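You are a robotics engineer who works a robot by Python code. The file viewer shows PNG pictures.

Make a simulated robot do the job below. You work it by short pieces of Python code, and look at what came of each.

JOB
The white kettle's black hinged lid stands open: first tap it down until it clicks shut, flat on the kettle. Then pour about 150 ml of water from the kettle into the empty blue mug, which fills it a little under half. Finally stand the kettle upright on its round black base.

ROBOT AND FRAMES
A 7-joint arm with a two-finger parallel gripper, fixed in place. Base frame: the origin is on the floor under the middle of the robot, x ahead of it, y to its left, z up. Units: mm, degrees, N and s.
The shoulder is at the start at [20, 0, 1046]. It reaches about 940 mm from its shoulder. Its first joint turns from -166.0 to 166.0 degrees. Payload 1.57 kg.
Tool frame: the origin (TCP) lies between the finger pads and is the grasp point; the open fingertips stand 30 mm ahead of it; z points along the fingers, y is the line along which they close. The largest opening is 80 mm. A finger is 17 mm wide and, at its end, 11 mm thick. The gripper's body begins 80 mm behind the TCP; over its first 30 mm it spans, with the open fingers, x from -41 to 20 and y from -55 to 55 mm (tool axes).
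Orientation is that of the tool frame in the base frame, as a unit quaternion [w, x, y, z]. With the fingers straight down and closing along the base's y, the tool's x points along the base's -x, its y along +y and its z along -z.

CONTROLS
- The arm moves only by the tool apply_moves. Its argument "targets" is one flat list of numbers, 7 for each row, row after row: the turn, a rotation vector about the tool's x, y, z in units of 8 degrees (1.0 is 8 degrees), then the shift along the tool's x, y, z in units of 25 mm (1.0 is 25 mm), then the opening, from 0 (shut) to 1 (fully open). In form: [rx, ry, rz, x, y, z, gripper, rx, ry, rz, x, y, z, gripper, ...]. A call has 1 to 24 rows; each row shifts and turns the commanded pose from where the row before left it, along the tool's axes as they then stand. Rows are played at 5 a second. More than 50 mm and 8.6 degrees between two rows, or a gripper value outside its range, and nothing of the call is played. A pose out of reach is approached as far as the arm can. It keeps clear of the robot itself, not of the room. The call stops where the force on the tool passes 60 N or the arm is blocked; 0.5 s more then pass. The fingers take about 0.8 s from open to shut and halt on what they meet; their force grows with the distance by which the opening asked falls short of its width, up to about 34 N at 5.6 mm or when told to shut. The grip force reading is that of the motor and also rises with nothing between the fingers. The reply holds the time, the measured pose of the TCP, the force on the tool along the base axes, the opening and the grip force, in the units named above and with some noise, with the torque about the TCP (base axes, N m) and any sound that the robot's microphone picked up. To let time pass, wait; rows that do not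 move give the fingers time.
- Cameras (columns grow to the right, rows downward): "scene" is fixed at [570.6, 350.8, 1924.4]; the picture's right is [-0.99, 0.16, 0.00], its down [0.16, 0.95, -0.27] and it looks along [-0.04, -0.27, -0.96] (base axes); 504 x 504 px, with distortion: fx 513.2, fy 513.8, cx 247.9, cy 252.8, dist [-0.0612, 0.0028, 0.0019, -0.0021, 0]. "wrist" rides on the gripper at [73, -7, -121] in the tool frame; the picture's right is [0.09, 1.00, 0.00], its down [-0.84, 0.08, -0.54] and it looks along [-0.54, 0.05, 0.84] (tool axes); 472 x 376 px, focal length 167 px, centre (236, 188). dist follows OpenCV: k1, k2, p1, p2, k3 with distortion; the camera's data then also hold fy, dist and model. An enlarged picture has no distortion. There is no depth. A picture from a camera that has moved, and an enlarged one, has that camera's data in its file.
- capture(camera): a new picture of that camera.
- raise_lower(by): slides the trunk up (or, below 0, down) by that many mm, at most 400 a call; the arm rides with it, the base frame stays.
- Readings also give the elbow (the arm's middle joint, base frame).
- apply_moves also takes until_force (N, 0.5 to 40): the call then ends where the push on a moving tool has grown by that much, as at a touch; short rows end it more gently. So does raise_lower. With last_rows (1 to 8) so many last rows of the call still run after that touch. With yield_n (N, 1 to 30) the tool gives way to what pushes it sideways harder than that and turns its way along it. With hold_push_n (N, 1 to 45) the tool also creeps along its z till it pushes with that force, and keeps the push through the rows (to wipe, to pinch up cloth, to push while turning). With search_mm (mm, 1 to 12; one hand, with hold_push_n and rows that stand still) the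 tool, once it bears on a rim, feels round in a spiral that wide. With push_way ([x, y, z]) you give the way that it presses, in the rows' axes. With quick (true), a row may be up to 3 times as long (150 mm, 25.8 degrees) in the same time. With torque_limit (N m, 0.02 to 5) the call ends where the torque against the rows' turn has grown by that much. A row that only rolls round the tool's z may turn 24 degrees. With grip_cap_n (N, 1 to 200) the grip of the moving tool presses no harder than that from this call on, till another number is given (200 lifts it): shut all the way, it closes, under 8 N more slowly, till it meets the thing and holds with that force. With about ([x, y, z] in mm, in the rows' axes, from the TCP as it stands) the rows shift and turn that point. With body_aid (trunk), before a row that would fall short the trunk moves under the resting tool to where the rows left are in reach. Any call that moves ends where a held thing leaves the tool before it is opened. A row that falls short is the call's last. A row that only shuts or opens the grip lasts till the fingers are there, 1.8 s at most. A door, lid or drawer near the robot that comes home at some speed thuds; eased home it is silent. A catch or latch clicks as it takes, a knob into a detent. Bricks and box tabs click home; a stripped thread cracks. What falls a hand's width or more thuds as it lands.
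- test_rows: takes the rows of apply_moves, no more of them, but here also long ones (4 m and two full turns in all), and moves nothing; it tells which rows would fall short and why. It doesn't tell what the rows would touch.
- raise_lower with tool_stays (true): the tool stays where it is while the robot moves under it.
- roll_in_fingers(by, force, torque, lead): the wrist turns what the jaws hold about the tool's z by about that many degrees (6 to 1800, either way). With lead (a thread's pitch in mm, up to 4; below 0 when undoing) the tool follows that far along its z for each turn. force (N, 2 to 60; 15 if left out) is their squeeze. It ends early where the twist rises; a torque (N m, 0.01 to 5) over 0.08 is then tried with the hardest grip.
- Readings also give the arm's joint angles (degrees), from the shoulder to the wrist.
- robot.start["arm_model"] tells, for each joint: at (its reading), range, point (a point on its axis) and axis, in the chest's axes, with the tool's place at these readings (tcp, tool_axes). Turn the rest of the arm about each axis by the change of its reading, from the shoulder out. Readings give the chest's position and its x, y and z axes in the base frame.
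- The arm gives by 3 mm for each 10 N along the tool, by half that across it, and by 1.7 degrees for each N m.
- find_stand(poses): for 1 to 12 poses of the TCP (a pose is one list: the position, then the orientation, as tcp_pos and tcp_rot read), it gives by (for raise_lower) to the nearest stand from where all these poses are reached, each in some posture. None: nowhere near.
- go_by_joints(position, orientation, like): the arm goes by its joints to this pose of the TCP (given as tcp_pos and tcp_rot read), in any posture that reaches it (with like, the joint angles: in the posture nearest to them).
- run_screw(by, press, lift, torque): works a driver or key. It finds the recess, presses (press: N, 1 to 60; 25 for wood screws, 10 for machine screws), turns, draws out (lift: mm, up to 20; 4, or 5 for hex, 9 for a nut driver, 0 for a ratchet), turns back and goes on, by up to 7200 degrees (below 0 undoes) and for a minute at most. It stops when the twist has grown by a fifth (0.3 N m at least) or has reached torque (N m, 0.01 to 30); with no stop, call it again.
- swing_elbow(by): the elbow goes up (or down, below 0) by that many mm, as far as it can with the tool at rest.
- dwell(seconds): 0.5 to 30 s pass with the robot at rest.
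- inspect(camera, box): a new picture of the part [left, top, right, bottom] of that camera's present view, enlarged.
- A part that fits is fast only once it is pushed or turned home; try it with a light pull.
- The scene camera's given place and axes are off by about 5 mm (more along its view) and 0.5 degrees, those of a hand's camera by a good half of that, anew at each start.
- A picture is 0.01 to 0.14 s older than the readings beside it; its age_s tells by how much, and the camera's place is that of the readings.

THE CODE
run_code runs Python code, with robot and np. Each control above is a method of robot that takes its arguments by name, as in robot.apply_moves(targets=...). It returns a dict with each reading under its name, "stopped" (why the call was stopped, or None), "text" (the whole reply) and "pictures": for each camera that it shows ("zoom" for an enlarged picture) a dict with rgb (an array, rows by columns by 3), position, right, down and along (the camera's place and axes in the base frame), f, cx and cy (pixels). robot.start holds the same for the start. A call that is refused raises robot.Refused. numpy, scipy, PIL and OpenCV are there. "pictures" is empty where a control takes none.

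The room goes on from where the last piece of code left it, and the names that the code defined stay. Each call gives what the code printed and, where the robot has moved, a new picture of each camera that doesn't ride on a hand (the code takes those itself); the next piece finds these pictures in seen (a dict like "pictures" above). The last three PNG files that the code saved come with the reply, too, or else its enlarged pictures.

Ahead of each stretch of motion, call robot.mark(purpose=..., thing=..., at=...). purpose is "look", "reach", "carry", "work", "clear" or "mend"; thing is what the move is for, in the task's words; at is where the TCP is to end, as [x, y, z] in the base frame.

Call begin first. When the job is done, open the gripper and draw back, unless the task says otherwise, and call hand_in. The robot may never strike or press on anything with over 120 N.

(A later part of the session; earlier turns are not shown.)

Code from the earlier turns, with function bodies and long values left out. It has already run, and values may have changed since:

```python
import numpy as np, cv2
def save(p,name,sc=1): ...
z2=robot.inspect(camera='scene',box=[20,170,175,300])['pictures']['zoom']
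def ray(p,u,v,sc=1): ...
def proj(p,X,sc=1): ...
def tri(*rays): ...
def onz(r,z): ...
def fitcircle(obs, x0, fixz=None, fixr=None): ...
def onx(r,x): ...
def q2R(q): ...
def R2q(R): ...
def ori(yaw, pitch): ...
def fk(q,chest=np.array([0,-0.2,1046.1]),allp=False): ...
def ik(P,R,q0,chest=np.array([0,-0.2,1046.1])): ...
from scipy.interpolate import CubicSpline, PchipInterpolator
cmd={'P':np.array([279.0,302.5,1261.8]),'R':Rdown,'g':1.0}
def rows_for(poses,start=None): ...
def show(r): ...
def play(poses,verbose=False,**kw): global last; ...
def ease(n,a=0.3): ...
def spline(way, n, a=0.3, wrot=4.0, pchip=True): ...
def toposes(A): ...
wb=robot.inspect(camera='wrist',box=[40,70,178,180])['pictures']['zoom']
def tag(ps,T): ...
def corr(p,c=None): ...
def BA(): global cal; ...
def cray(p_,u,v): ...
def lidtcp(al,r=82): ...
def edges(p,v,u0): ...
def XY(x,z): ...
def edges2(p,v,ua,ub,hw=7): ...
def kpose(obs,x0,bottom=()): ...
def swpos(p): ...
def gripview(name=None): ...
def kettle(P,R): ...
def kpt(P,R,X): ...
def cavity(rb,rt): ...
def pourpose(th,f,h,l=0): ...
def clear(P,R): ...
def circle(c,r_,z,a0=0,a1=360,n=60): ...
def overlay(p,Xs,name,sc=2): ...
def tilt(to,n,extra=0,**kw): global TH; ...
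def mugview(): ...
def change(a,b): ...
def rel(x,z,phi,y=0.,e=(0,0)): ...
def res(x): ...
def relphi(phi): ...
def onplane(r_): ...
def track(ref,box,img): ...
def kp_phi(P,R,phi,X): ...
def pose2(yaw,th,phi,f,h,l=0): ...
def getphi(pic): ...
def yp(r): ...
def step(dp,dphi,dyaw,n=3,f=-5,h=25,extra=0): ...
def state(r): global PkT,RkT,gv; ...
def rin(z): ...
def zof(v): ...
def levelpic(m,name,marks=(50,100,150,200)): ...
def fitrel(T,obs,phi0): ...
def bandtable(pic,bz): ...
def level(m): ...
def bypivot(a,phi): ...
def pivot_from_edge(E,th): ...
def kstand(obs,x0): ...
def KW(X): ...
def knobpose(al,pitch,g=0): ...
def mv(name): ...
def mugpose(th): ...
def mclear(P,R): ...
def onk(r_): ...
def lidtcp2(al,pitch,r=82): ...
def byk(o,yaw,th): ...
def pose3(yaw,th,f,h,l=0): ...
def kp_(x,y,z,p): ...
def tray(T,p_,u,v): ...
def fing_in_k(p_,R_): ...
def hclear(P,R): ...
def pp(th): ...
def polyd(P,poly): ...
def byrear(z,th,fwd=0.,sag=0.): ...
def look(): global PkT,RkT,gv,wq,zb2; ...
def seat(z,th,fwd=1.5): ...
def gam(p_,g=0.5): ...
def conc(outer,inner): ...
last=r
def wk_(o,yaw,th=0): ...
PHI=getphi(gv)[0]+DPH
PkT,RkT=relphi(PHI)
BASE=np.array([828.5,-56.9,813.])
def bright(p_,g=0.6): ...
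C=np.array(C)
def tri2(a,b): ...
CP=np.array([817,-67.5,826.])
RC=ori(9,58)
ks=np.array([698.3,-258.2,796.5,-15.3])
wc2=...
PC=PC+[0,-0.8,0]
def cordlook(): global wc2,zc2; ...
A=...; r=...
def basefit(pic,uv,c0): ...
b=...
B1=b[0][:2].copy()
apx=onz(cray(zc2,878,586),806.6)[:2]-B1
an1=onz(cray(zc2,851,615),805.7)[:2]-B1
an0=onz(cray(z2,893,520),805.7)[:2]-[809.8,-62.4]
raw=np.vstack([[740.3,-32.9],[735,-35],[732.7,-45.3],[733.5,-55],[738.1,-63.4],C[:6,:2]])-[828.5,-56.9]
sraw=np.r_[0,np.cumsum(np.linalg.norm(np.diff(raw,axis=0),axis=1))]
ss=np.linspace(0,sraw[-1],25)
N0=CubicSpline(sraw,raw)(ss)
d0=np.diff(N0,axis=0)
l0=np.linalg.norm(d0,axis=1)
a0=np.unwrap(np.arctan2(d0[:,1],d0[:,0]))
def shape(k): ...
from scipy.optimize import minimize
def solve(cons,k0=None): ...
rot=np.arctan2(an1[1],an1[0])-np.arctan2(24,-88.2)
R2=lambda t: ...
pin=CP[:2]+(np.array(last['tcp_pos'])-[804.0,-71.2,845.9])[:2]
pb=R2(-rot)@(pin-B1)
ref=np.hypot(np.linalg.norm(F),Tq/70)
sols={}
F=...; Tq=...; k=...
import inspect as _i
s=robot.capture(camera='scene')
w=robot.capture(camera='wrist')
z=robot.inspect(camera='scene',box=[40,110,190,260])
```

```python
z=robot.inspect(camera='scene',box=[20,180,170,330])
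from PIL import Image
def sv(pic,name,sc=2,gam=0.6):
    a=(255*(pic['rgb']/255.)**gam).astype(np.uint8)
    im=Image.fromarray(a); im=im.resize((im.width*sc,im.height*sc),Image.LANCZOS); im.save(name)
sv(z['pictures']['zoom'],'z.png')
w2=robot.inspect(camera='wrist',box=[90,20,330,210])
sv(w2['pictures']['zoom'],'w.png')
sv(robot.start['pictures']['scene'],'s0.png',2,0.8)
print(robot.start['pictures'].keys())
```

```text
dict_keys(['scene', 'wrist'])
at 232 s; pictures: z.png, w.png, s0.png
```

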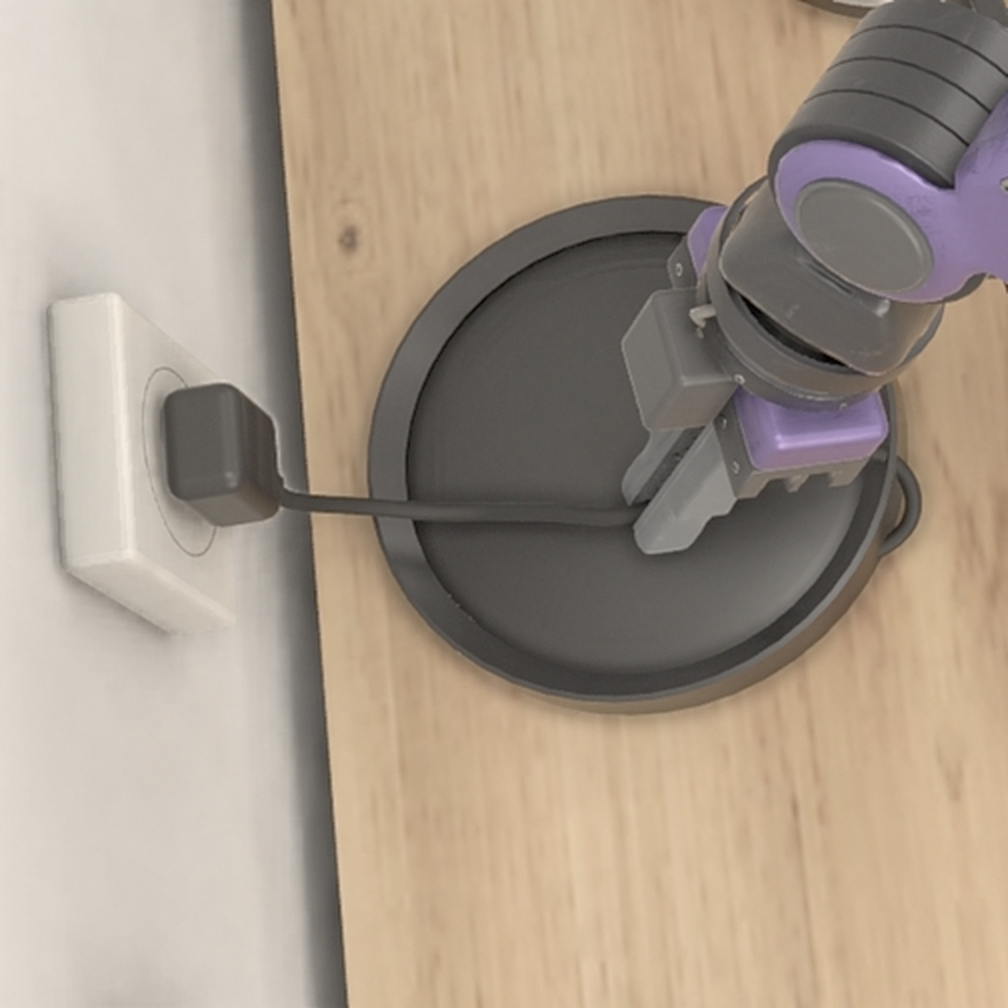

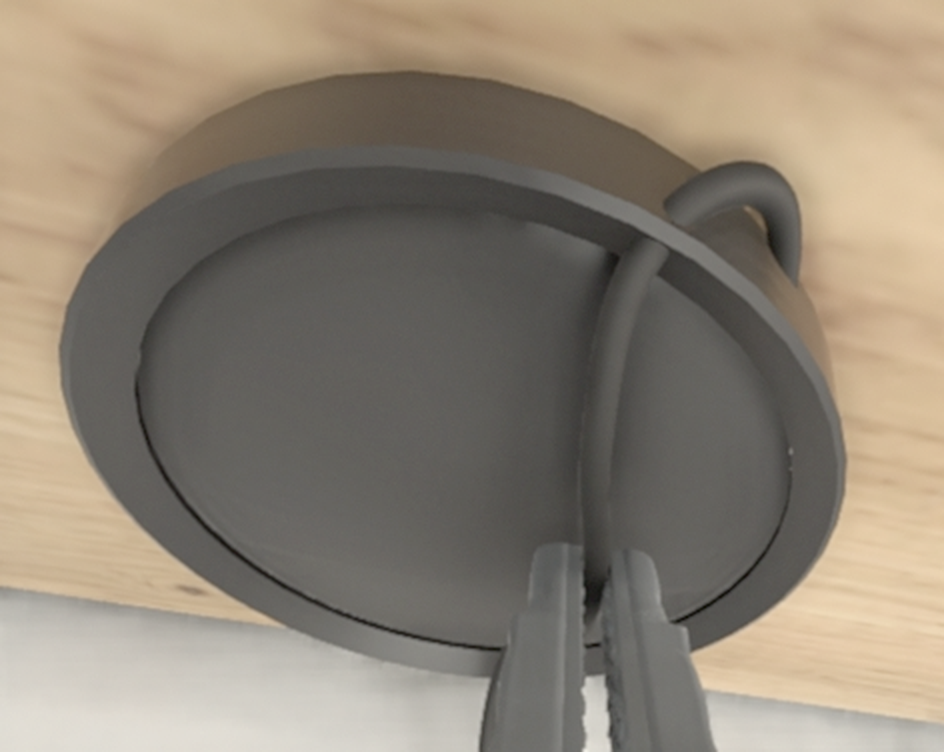

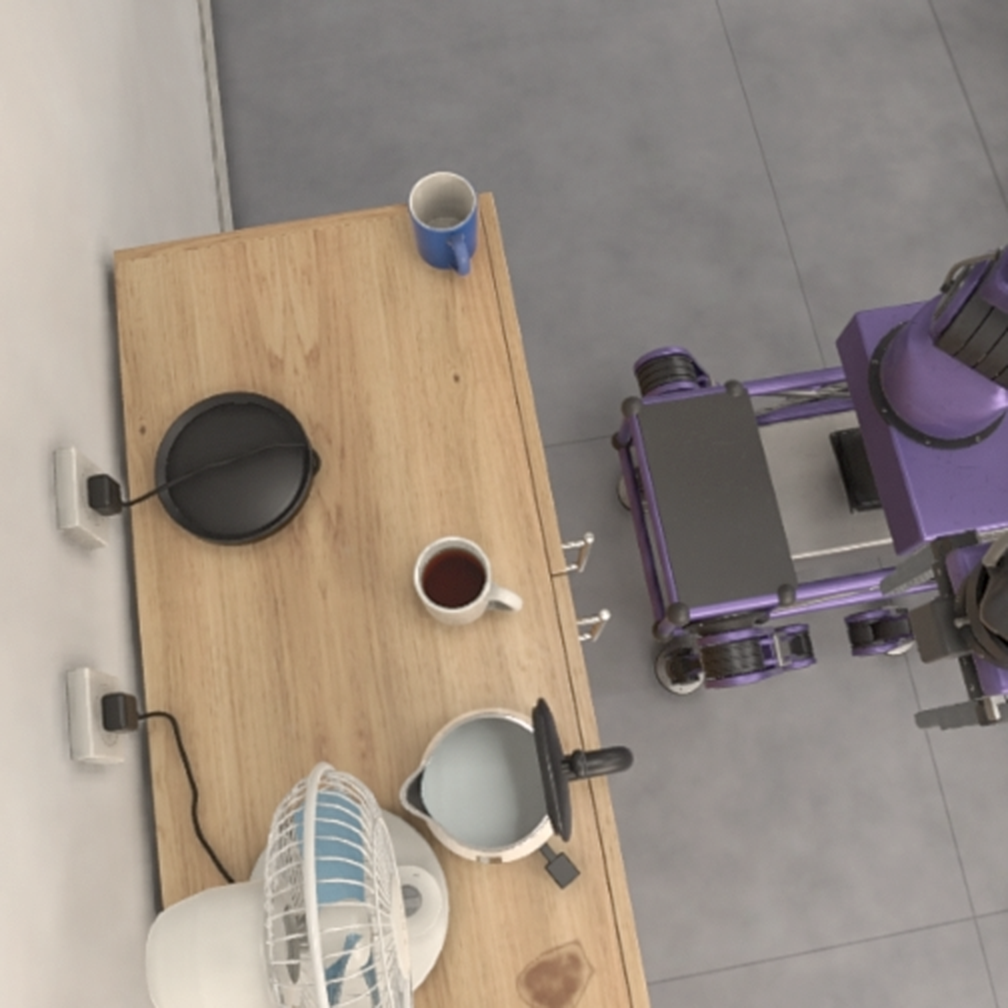

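```python
P0=cmd['P'].copy()
way=[[P0[0],P0[1],P0[2],9,58,0.25],[797,-3,872,8,58,0.25],[803,45,876,4,58,0.25],[810,86,862,0,58,0.25],[811,88,834,0,58,0.25]]
sp=spline(way,13,pchip=True)
print(np.round(np.array(sp),1) if not isinstance(sp[0],tuple) else sp[0])
```

```text
[[ 7.968e+02 -5.100e+00  8.613e+02  8.800e+00  5.800e+01  2.000e-01]
 [ 7.969e+02 -3.900e+00  8.700e+02  8.300e+00  5.800e+01  2.000e-01]
 [ 7.973e+02  3.000e-01  8.732e+02  7.400e+00  5.800e+01  2.000e-01]
 [ 7.987e+02  1.190e+01  8.747e+02  6.400e+00  5.800e+01  2.000e-01]
 [ 8.007e+02  2.770e+01  8.757e+02  5.300e+00  5.800e+01  2.000e-01]
 [ 8.027e+02  4.290e+01  8.760e+02  4.200e+00  5.800e+01  2.000e-01]
 [ 8.048e+02  5.700e+01  8.749e+02  2.800e+00  5.800e+01  2.000e-01]
 [ 8.073e+02  7.220e+01  8.711e+02  1.300e+00  5.800e+01  2.000e-01]
 [ 8.094e+02  8.350e+01  8.655e+02  2.000e-01  5.800e+01  2.000e-01]
 [ 8.103e+02  8.670e+01  8.581e+02  0.000e+00  5.800e+01  2.000e-01]
 [ 8.108e+02  8.770e+01  8.467e+02  0.000e+00  5.800e+01  2.000e-01]
 [ 8.110e+02  8.800e+01  8.373e+02  0.000e+00  5.800e+01  2.000e-01]
 [ 8.110e+02  8.800e+01  8.340e+02  0.000e+00  5.800e+01  2.000e-01]]
at 232 s; pictures: none, as the robot has not moved
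```

```python
robot.mark(purpose='mend',thing='round black base',at=[811,88,834])
poses=[(P0,cmd['R'],0.25)]+toposes(sp)
r=play(poses,True,grip_cap_n=200)
z=robot.inspect(camera='scene',box=[20,170,170,320]); zb=z['pictures']['zoom']
sv(zb,'z.png')
w=robot.capture(camera='wrist'); sv(w['pictures']['wrist'],'w.png',2,0.7)
```

```text
clock: 235.7
tcp_pos: [811.1, 83.4, 846.2]
tcp_rot: [0.281, 0.001, 0.96, 0.0]
contact_force: [-3.0, -4.0, 21.5]
moment: [-0.05, -0.09, -0.09]
grip_width: 20.8
gripper_force: 1.5
joint angles: [-27.2, 77.3, -56.5, 49.1, 67.9, 43.3, -18.9]
elbow: [350.8, 137.9, 1107.3]
joints allow a turn about the tool's z of: [190.0, -160.0]
trunk travel left (down, up): [-62.0, 53.0]
chest position: [-1.8, -0.9, 1047.0]
chest axes: [[1.0, 0.0, 0.002], [0.0, 1.0, 0.0004], [-0.002, -0.0004, 1.0]]
stops so far: 1
t 235.7 P [811.1, 83.4, 846.2] yaw -0.1 pitch 57.4 roll 0.0 F [-3.0, -4.0, 21.5] M [-0.05, -0.09, -0.09] w 20.8 1.5 q [-27.2, 77.3, -56.5, 49.1, 67.9, 43.3, -18.9] stop None
at 236 s; pictures: scene, z.png, w.png
```

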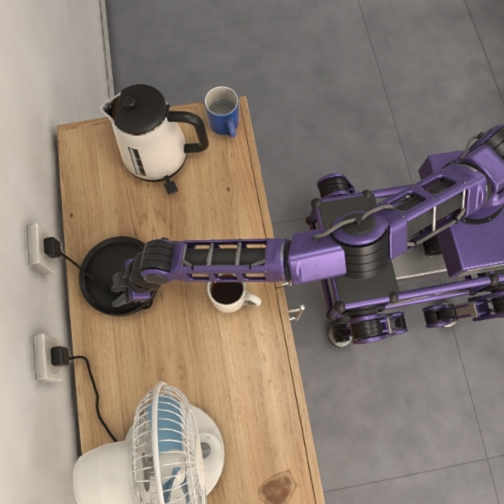

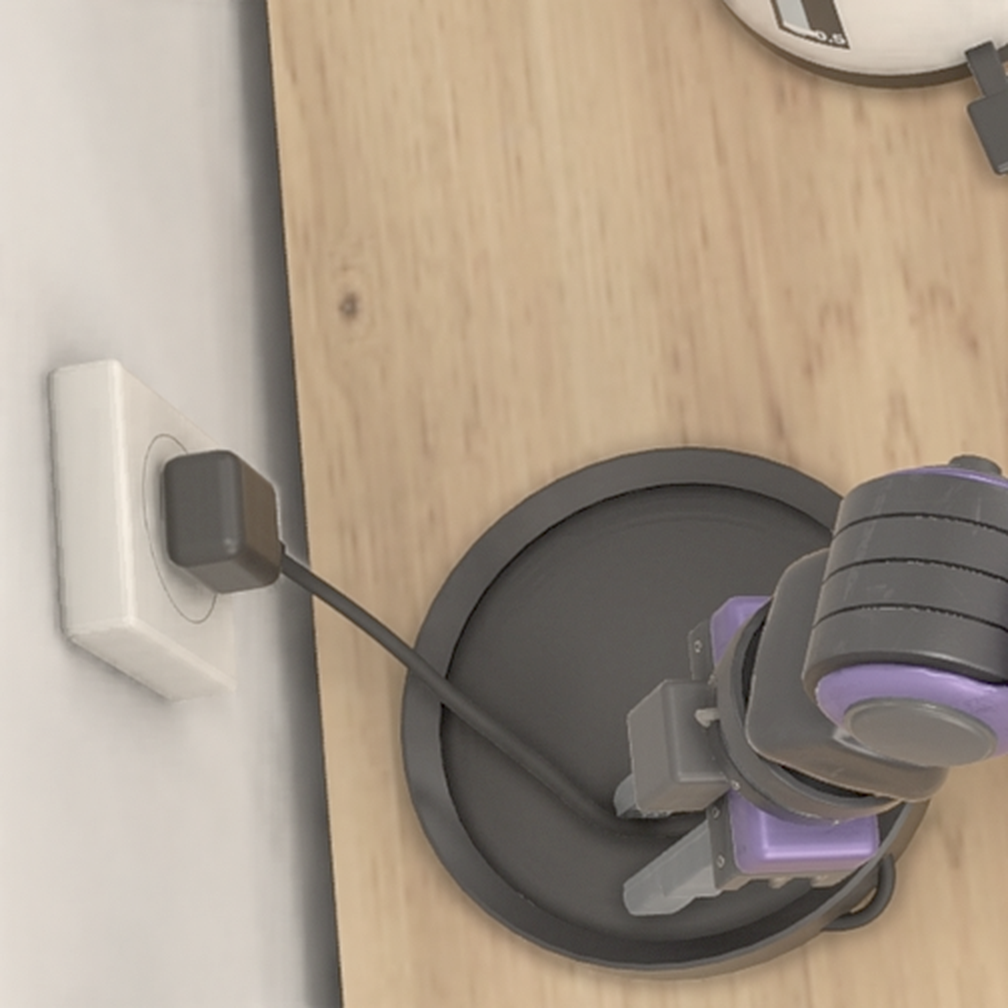

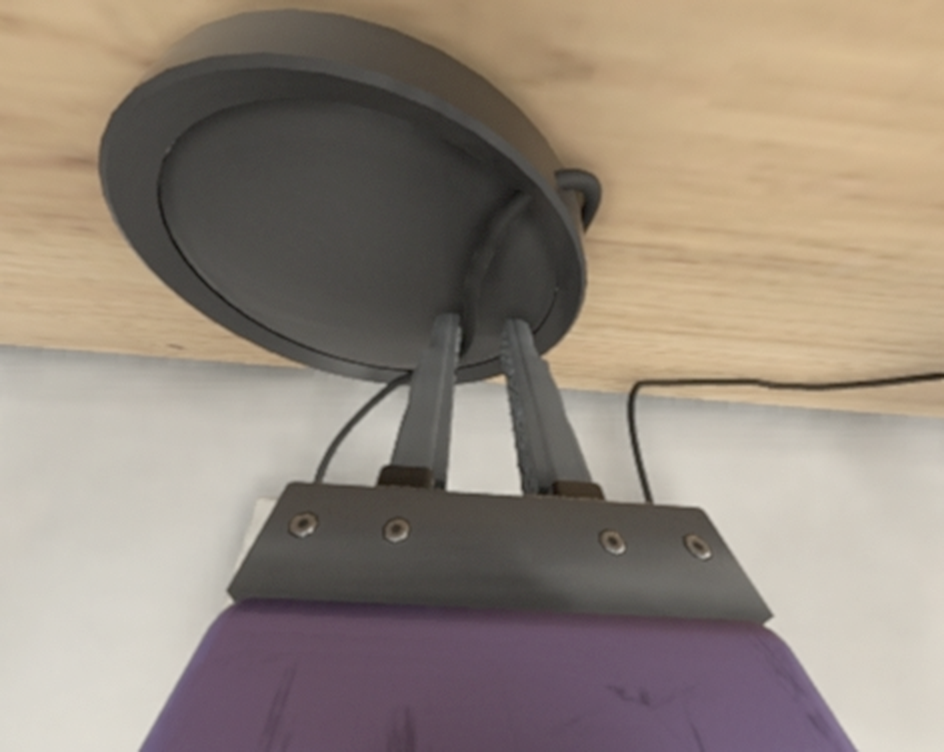

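```python
zs=dict(zb)
uv=[(690,448),(560,478),(450,575),(402,720),(430,840),(520,932),(640,965),(760,945),(800,477)]
try:
    print(basefit(zs,uv,np.array([815,35])))
except Exception as e: print('err',e)
for name,p,zz in [('anchor',(822,928),803),('rimpass',(882,858),818),('finger',(640,828),822),('outlet',(283,562),903),('tipL',(632,900),818)]:
    try:
        print(name,np.round(onz(zs,p[0],p[1],zz),1))
    except Exception as e: print('err',e)
import inspect as _i
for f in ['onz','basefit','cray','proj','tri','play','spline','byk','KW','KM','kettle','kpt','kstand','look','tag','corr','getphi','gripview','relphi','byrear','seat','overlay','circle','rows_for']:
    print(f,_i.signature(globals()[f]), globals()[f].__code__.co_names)
```

```text
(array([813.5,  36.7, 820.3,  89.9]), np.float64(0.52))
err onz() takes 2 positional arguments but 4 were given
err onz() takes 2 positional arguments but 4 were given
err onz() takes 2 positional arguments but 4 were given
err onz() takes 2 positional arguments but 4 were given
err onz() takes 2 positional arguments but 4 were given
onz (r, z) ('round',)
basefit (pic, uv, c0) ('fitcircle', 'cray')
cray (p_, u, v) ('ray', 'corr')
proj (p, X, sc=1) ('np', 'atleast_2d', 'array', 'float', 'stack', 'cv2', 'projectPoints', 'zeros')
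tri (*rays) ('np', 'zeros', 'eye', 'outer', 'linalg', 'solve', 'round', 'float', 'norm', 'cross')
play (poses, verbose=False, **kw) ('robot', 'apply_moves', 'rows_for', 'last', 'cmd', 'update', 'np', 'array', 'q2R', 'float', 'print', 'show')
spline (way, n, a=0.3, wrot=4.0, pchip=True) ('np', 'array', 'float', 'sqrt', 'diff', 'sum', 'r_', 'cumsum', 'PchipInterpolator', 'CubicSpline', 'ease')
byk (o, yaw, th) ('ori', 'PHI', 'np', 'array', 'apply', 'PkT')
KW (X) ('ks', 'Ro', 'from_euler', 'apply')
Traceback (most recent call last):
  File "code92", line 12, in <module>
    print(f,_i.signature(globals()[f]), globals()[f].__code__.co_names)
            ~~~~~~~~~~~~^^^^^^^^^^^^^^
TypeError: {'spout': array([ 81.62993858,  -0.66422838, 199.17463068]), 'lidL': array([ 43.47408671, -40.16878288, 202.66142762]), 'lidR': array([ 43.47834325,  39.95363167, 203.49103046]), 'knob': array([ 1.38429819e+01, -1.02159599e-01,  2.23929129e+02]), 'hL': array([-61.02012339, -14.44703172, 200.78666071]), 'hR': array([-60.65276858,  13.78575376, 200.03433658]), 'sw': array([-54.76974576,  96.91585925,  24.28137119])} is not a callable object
at 236 s; pictures: none, as the robot has not moved
```

```python
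B2=np.array([813.5,36.7])
for name,p,zz in [('anchor',(822,928),803),('rimpass',(882,858),818),('finger',(640,828),822),('outlet',(283,562),903),('tipL',(632,900),818)]:
    X=onz(cray(zs,*p),zz); d=X[:2]-B2
    print(name,X,'r',round(np.hypot(*d),1),'az',round(np.degrees(np.arctan2(d[1],d[0])),1))
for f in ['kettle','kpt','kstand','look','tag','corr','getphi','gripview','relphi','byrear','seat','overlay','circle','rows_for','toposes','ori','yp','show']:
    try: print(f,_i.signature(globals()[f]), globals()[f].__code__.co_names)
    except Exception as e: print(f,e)
print(PHI,PkT,RkT.as_euler('xyz',degrees=True),ks,last.keys())
```

```text
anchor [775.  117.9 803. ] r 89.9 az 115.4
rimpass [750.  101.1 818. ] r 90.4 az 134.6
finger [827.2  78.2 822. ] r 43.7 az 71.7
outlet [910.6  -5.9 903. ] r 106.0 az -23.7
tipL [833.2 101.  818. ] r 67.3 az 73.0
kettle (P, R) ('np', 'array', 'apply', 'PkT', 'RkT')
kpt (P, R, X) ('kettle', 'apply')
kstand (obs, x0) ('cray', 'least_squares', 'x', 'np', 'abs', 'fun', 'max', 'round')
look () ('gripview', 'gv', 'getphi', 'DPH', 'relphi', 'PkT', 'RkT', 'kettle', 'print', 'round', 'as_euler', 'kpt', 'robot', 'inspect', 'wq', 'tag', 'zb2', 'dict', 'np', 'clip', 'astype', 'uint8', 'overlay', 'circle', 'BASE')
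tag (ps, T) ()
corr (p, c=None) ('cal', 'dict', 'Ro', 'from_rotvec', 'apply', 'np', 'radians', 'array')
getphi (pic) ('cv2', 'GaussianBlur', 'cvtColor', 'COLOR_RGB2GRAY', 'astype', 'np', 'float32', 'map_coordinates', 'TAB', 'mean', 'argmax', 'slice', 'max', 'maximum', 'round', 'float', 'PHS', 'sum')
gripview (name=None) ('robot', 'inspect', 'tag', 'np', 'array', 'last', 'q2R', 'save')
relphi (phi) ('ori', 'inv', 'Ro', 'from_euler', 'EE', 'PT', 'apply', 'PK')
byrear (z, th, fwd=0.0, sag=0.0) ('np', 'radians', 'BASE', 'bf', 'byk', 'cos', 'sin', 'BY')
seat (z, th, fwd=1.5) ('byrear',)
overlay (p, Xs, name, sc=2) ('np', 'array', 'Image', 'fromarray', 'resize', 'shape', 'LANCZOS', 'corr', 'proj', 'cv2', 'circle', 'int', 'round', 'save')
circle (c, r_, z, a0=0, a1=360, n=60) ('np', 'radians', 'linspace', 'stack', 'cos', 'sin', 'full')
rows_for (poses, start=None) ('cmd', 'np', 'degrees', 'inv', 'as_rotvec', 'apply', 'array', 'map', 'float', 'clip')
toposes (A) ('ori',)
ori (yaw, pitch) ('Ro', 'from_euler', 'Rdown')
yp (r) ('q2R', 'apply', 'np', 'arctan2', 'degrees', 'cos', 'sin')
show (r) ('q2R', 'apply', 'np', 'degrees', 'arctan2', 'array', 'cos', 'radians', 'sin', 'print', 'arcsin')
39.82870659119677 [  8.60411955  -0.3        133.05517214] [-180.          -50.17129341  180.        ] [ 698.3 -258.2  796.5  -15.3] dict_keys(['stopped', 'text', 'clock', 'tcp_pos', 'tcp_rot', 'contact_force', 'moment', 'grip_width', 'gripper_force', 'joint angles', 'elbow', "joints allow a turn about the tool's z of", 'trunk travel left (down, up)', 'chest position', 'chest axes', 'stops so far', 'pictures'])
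at 236 s; pictures: none, as the robot has not moved
```

```python
robot.mark(purpose='mend',thing='round black base',at=[804,-51,843])
way=[[811,88,834,0,58,0.25],[811,83,842,0,58,0.25],[809.5,50,842.3,6,58,0.25],[808,18,842.3,12,58,0.25]]
poses=[(np.array([811,84,841.5]),ori(0,58),0.25)]+toposes(spline([[811,84,841.5,0,58,0.25],[809.5,50,842.3,6,58,0.25],[808,18,842.3,12,58,0.25]],8))
r=play(poses); show(r)
def blook():
    global zb,wb
    z=robot.inspect(camera='scene',box=[20,150,180,310]); zb=z['pictures']['zoom']; sv(zb,'z.png')
    w=robot.capture(camera='wrist'); wb=w['pictures']['wrist']; sv(wb,'w.png',2,0.7)
blook()
```

```text
t 237.8 P [805.6, 21.5, 845.9] yaw 12.3 pitch 57.5 roll 0.3 F [-0.7, 3.0, 6.2] M [0.05, -0.06, 0.01] w 19.9 0.0 q [-18.8, 73.6, -49.1, 52.2, 74.1, 45.6, -45.6] stop None
t 237.8 P [805.6, 21.5, 845.9] yaw 12.3 pitch 57.5 roll 0.3 F [-0.7, 3.0, 6.2] M [0.05, -0.06, 0.01] w 19.9 0.0 q [-18.8, 73.6, -49.1, 52.2, 74.1, 45.6, -45.6] stop None
at 238 s; pictures: scene, z.png, w.png
```

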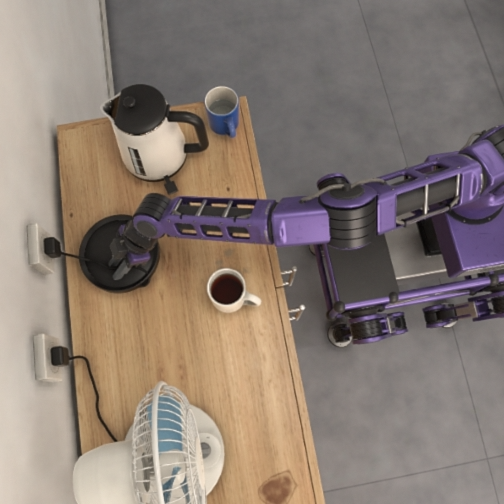

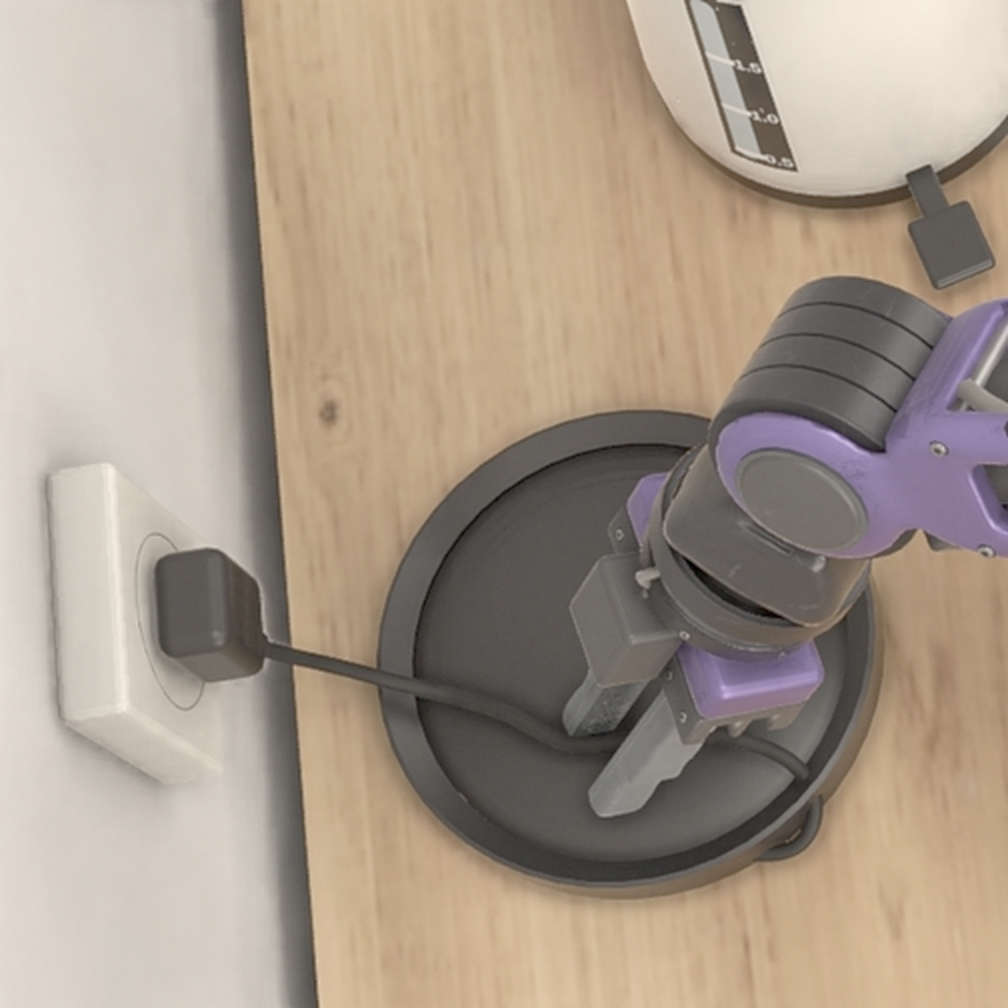

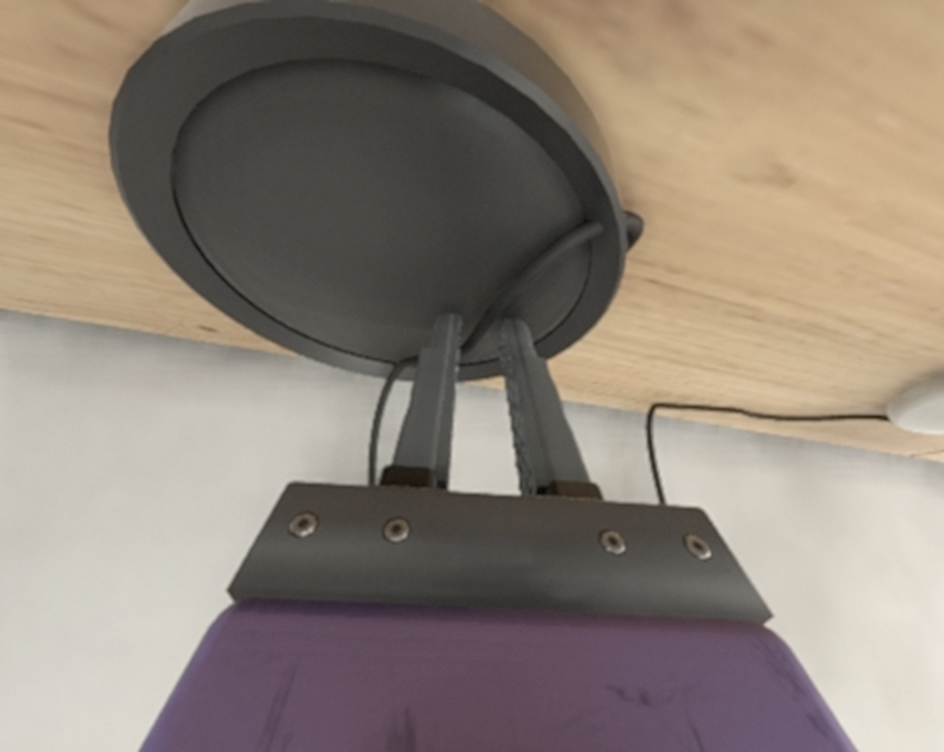

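```python
uv=[(630,410),(500,447),(415,532),(380,655),(410,770),(500,855),(620,884),(760,845),(850,745),(876,640)]
f,e=basefit(zb,uv,np.array([815,-25])); print(f,e); B2=f[:2]
for name,p,zz in [('anchor',(760,858),803),('rimpass',(818,803),818),('A',(806,775),817),('m',(750,745),817),('finger',(590,746),818),('k',(500,712),822),('outlet',(262,648),903),('tipL',(605,810),815),('tipR',(575,728),815)]:
    X=onz(cray(zb,*p),zz); d=X[:2]-B2
    print(name,X,'r',round(np.hypot(*d),1),'az',round(np.degrees(np.arctan2(d[1],d[0])),1))
w2=robot.inspect(camera='wrist',box=[150,70,340,221]); sv(w2['pictures']['zoom'],'w.png')
d=robot.dwell(seconds=0.5) if False else None
```

```text
[808.1 -16.5 820.3  89.9] 0.98
anchor [773.5  67.4 803. ] r 90.8 az 112.4
rimpass [748.   54.7 818. ] r 93.2 az 130.2
A [751.2  43.4 817. ] r 82.6 az 133.5
m [769.8  28.9 817. ] r 59.4 az 130.2
finger [826.5  19.7 818. ] r 40.6 az 63.1
k [856.3   2.7 822. ] r 51.9 az 21.7
outlet [912.1  -7.8 903. ] r 104.4 az 4.8
tipL [824.2  43.3 815. ] r 61.9 az 74.9
tipR [831.9  11.2 815. ] r 36.5 az 49.3
at 238 s; pictures: w.png
```

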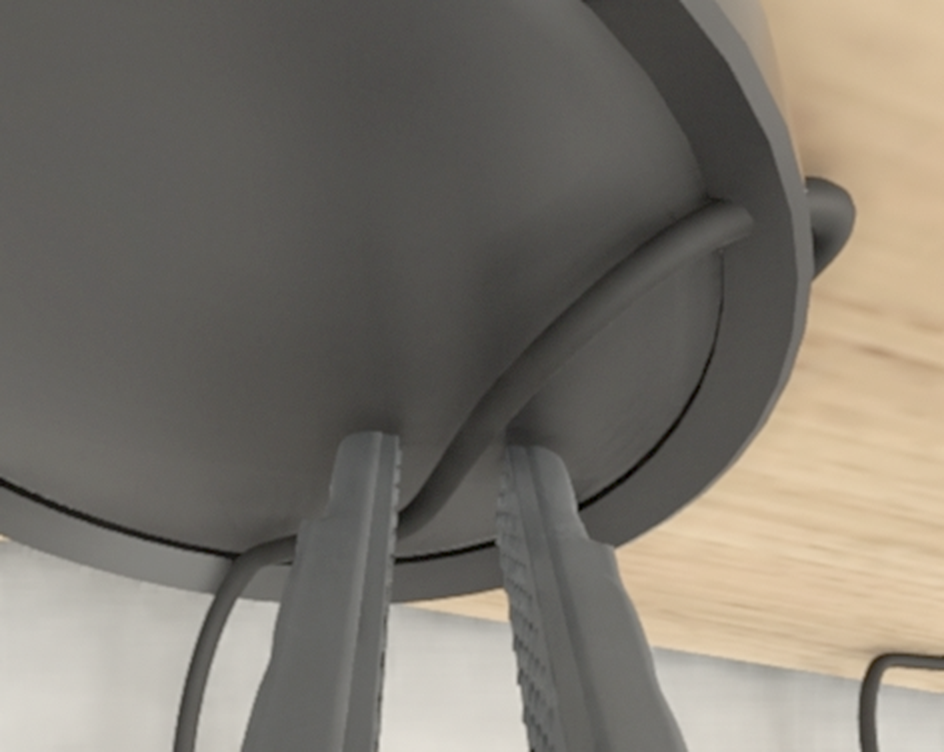

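```python
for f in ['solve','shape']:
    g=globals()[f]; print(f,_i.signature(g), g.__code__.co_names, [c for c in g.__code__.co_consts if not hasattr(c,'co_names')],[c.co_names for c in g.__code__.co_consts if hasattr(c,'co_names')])
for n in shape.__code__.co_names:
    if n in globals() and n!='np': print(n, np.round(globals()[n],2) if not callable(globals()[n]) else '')
print(PC)
try:
    print(np.round(shape(np.zeros(len(sols[list(sols)[0]] if isinstance(sols,dict) else sols[0])))[0],1))
except Exception as e: print(e, type(sols), sols if len(str(sols))<1500 else str(sols)[:1500])
```

```text
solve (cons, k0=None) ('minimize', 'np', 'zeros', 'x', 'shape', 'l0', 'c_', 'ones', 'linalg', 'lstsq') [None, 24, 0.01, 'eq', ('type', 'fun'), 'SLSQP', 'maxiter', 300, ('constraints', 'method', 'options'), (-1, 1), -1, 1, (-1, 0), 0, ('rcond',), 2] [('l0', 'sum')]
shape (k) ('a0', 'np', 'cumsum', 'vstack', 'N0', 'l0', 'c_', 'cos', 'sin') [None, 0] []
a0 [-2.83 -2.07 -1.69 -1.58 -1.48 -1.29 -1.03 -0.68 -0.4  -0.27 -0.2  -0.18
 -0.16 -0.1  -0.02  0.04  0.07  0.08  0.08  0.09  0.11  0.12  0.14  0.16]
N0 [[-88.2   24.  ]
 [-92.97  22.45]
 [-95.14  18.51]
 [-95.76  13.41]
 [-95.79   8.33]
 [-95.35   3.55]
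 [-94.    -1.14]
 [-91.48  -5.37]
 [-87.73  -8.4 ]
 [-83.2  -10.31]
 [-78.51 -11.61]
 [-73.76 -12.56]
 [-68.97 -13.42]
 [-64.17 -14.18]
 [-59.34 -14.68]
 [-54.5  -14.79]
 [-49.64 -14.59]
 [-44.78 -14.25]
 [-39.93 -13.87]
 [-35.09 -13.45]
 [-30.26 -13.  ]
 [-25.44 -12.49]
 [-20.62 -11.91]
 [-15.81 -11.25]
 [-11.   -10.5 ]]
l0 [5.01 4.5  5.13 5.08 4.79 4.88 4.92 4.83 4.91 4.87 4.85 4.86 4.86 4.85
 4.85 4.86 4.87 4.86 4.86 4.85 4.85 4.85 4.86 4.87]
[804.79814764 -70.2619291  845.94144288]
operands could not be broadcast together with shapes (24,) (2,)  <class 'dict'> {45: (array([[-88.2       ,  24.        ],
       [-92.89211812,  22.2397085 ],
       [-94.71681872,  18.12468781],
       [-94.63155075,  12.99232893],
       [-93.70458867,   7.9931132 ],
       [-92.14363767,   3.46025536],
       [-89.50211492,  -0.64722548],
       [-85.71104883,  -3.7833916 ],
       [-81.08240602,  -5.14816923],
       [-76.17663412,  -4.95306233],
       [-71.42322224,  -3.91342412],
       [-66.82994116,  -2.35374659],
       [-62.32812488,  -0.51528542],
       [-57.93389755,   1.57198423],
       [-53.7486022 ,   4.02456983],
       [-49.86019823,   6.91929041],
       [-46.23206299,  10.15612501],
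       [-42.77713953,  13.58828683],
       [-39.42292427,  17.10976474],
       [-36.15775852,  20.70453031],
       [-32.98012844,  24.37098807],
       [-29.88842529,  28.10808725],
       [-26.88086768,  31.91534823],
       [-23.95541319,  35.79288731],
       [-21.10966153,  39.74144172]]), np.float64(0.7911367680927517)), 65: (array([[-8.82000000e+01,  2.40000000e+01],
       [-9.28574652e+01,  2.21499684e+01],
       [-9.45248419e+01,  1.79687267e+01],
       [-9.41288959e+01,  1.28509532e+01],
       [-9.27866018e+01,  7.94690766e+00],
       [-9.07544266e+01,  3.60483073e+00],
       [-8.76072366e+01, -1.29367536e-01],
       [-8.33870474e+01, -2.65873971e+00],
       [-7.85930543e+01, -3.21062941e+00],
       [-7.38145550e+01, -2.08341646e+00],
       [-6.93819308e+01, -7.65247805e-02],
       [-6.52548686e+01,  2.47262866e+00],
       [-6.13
at 238 s; pictures: none, as the robot has not moved
```

```python
from scipy.optimize import minimize
def tow(b,k,pin,head,EI,rho=85,clamp=True):
    # b=(x,y,theta) theta relative to anchor az 164.8
    def un(v): return v[:24]*0.05, b+np.array([v[24],v[25],v[26]/rho])
    def f(v):
        kk,bb=un(v); return EI*(kk**2/(2*l0)).sum()+np.sqrt((v[24:]**2).sum()+0.01)
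    def c(v):
        kk,bb=un(v); a=a0+np.cumsum(kk); e=N0[0]+np.array([(l0*np.cos(a)).sum(),(l0*np.sin(a)).sum()])
        cs,sn=np.cos(bb[2]),np.sin(bb[2]); w=bb[:2]+np.array([cs*e[0]-sn*e[1],sn*e[0]+cs*e[1]])
        return np.r_[w-pin,(a[-1]+bb[2]-head)*50] if clamp else w-pin
    s=minimize(f,np.r_[k/0.05,0,0,0],constraints={'type':'eq','fun':c},method='SLSQP',options={'maxiter':400})
    kk,bb=un(s.x); return bb,kk
def run(b,path,EI,k=None,n=8,**kw):
    k=np.zeros(24) if k is None else k; out=[]
    for (p0,h0),(p1,h1) in zip(path[:-1],path[1:]):
        for t in np.linspace(0,1,n+1)[1:]:
            b,k=tow(b,k,np.array(p0)*(1-t)+np.array(p1)*t,np.radians(h0*(1-t)+h1*t),EI,**kw)
        out.append([round(b[0],1),round(b[1],1),round(164.8+np.degrees(b[2]),1)])
    return out,b,k
for EI in [2000,3000,4500]:
    o,b,k=run(np.array([828.5,-56.9,0]),[((817.5,-67.4),9),((809.6,-3),9)],EI)
    o2,b,k=run(b,[((809.6,-3),9),((826,78),0)],EI,k,clamp=False)
    print(EI,o,o2)
for EI in [3000]:
  for end,h in [((822,-120),12),((822,-120),-5),((830,-125),-15),((815,-125),-15),((815,-130),-30)]:
    o,b,k=run(np.array([808.1,-16.5,np.radians(112.4-164.8)]),[((820,24),12),((820,(24+end[1])/2),(12+h)/2),(end,h)],EI)
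    print(end,h,o)
```

```text
2000 [[np.float64(817.0), np.float64(-37.3), np.float64(156.6)]] [[np.float64(839.9), np.float64(-2.8), np.float64(141.9)]]
3000 [[np.float64(815.4), np.float64(-28.7), np.float64(152.9)]] [[np.float64(835.9), np.float64(5.4), np.float64(141.4)]]
4500 [[np.float64(815.7), np.float64(-22.9), np.float64(150.8)]] [[np.float64(833.0), np.float64(16.1), np.float64(141.9)]]
(822, -120) 12 [[np.float64(825.4), np.float64(-63.7), np.float64(132.7)], [np.float64(838.6), np.float64(-106.5), np.float64(156.6)]]
(822, -120) -5 [[np.float64(825.4), np.float64(-60.5), np.float64(129.7)], [np.float64(841.2), np.float64(-102.3), np.float64(150.1)]]
(830, -125) -15 [[np.float64(826.1), np.float64(-60.5), np.float64(128.8)], [np.float64(850.0), np.float64(-105.1), np.float64(147.7)]]
(815, -125) -15 [[np.float64(826.1), np.float64(-60.5), np.float64(128.8)], [np.float64(838.8), np.float64(-101.5), np.float64(148.3)]]
(815, -130) -30 [[np.float64(827.2), np.float64(-59.7), np.float64(127.1)], [np.float64(843.6), np.float64(-102.4), np.float64(144.7)]]
at 238 s; pictures: none, as the robot has not moved
```

```python
robot.mark(purpose='mend',thing='round black base',at=[795,-105,850])
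R12=ori(12,58)
poses=[(np.array([806,20,845.0]),R12,0.0),(np.array([806,20,846.0]),R12,0.0),(np.array([806,20,846.5]),R12,0.0),(np.array([806,20,847.0]),R12,0.0),(np.array([806,20,847.5]),R12,0.0)]
poses+=toposes(spline([[806,20,847.5,12,58,0],[805,8,851,11,58,0],[800,-55,852,6,58,0]],10))
r=play(poses,grip_cap_n=12)
blook()
```

```text
t 241.3 P [798.4, -56.4, 851.9] yaw 6.1 pitch 58.0 roll -0.1 F [-0.7, 1.2, -0.1] M [0.04, 0.02, 0.02] w 5.6 13.9 q [-13.8, 72.0, -48.6, 54.4, 72.8, 45.3, -45.7] stop None
at 241 s; pictures: scene, z.png, w.png
```

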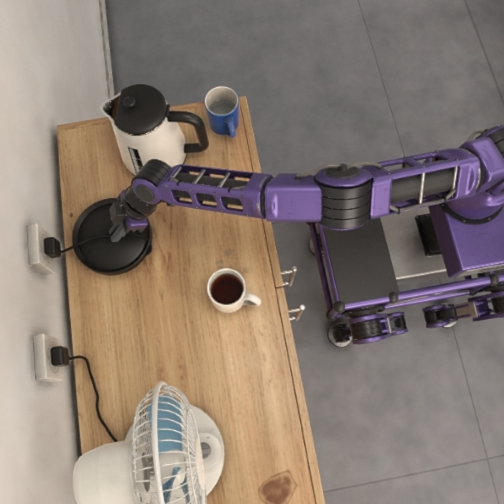

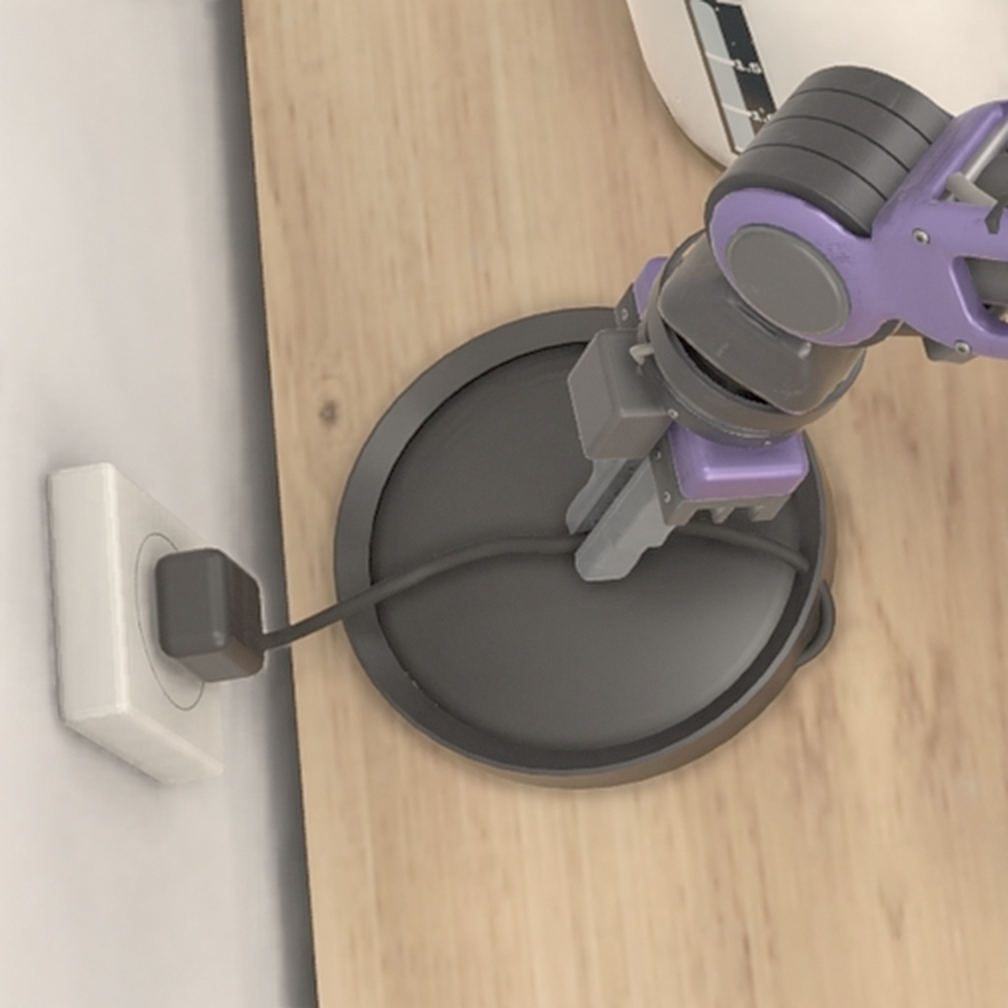

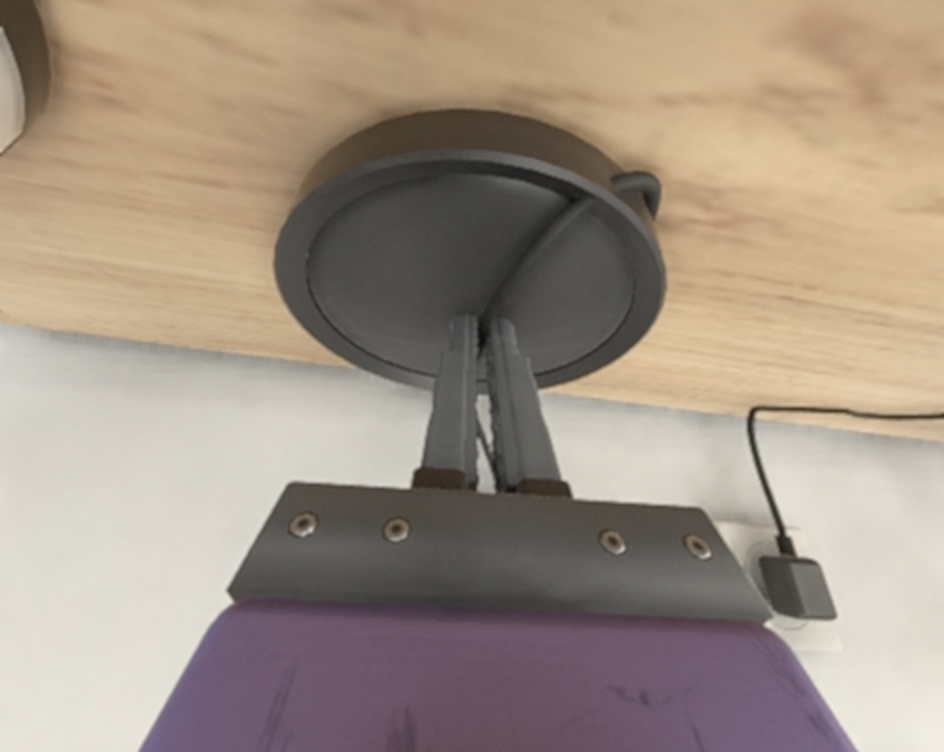

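```python
uv=[(590,308),(470,336),(375,420),(335,550),(360,655),(450,738),(570,771),(700,742),(795,652),(823,530)]
f,e=basefit(zb,uv,np.array([825,-55])); print(f,e); B2=f[:2]
for name,p,zz in [('anchor',(797,660),803),('rimpass',(822,588),818),('A',(806,566),817),('m',(720,535),819),('finger',(580,543),825),('outlet',(262,641),903)]:
    X=onz(cray(zb,*p),zz); d=X[:2]-B2
    print(name,X,'r',round(np.hypot(*d),1),'az',round(np.degrees(np.arctan2(d[1],d[0])),1))
for EI in [3000]:
  for end,h in [((812,-92),3),((808,-92),-5),((808,-98),0),((805,-95),5)]:
    o,b,k=run(np.array([B2[0],B2[1],np.radians(138-164.8)]),[((812.5,-55),6),(end,h)],EI)
    print(end,h,o)
```

```text
[820.9 -60.  820.3  89.9] 1.54
anchor [751.7  -4.2 803. ] r 88.9 az 141.1
rimpass [737.1 -25.1 818. ] r 90.8 az 157.4
A [742.1 -34.8 817. ] r 82.7 az 162.3
m [771.5 -51.4 819. ] r 50.1 az 170.1
finger [821.  -54.9 825. ] r 5.1 az 88.9
outlet [911.9 -10.2 903. ] r 103.7 az 28.7
(812, -92) 3 [[np.float64(828.8), np.float64(-81.3), np.float64(149.1)]]
(808, -92) -5 [[np.float64(827.1), np.float64(-77.6), np.float64(146.9)]]
(808, -98) 0 [[np.float64(827.3), np.float64(-82.6), np.float64(150.0)]]
(805, -95) 5 [[np.float64(824.4), np.float64(-81.8), np.float64(150.3)]]
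at 241 s; pictures: none, as the robot has not moved
```

```python
poses=toposes(spline([[800,-55,852,6,58,0],[799,-76,852,-1,58,0],[797,-97,852,-8,58,0]],7))
Pe=poses[-1][0]; Re=poses[-1][1]
poses+=[(Pe,Re,0.8),(Pe+[0,1,0.5],Re,0.8),(Pe+[0,3,3],Re,0.8),(Pe+[-3,5,12],Re,0.8),(Pe+[-10,7,28],ori(-8,57),0.8),(Pe+[-22,9,45],ori(-8,55),0.8),(Pe+[-35,10,58],ori(-8,53),0.8)]
r=play(poses)
blook()
```

```text
t 244.9 P [760.4, -87.2, 909.2] yaw -8.0 pitch 53.1 roll 0.0 F [0.0, 0.2, -1.0] M [-0.02, 0.02, 0.0] w 63.5 0.0 q [-22.2, 62.4, -54.1, 73.3, 76.2, 37.4, -42.5] stop None
at 245 s; pictures: scene, z.png, w.png
```

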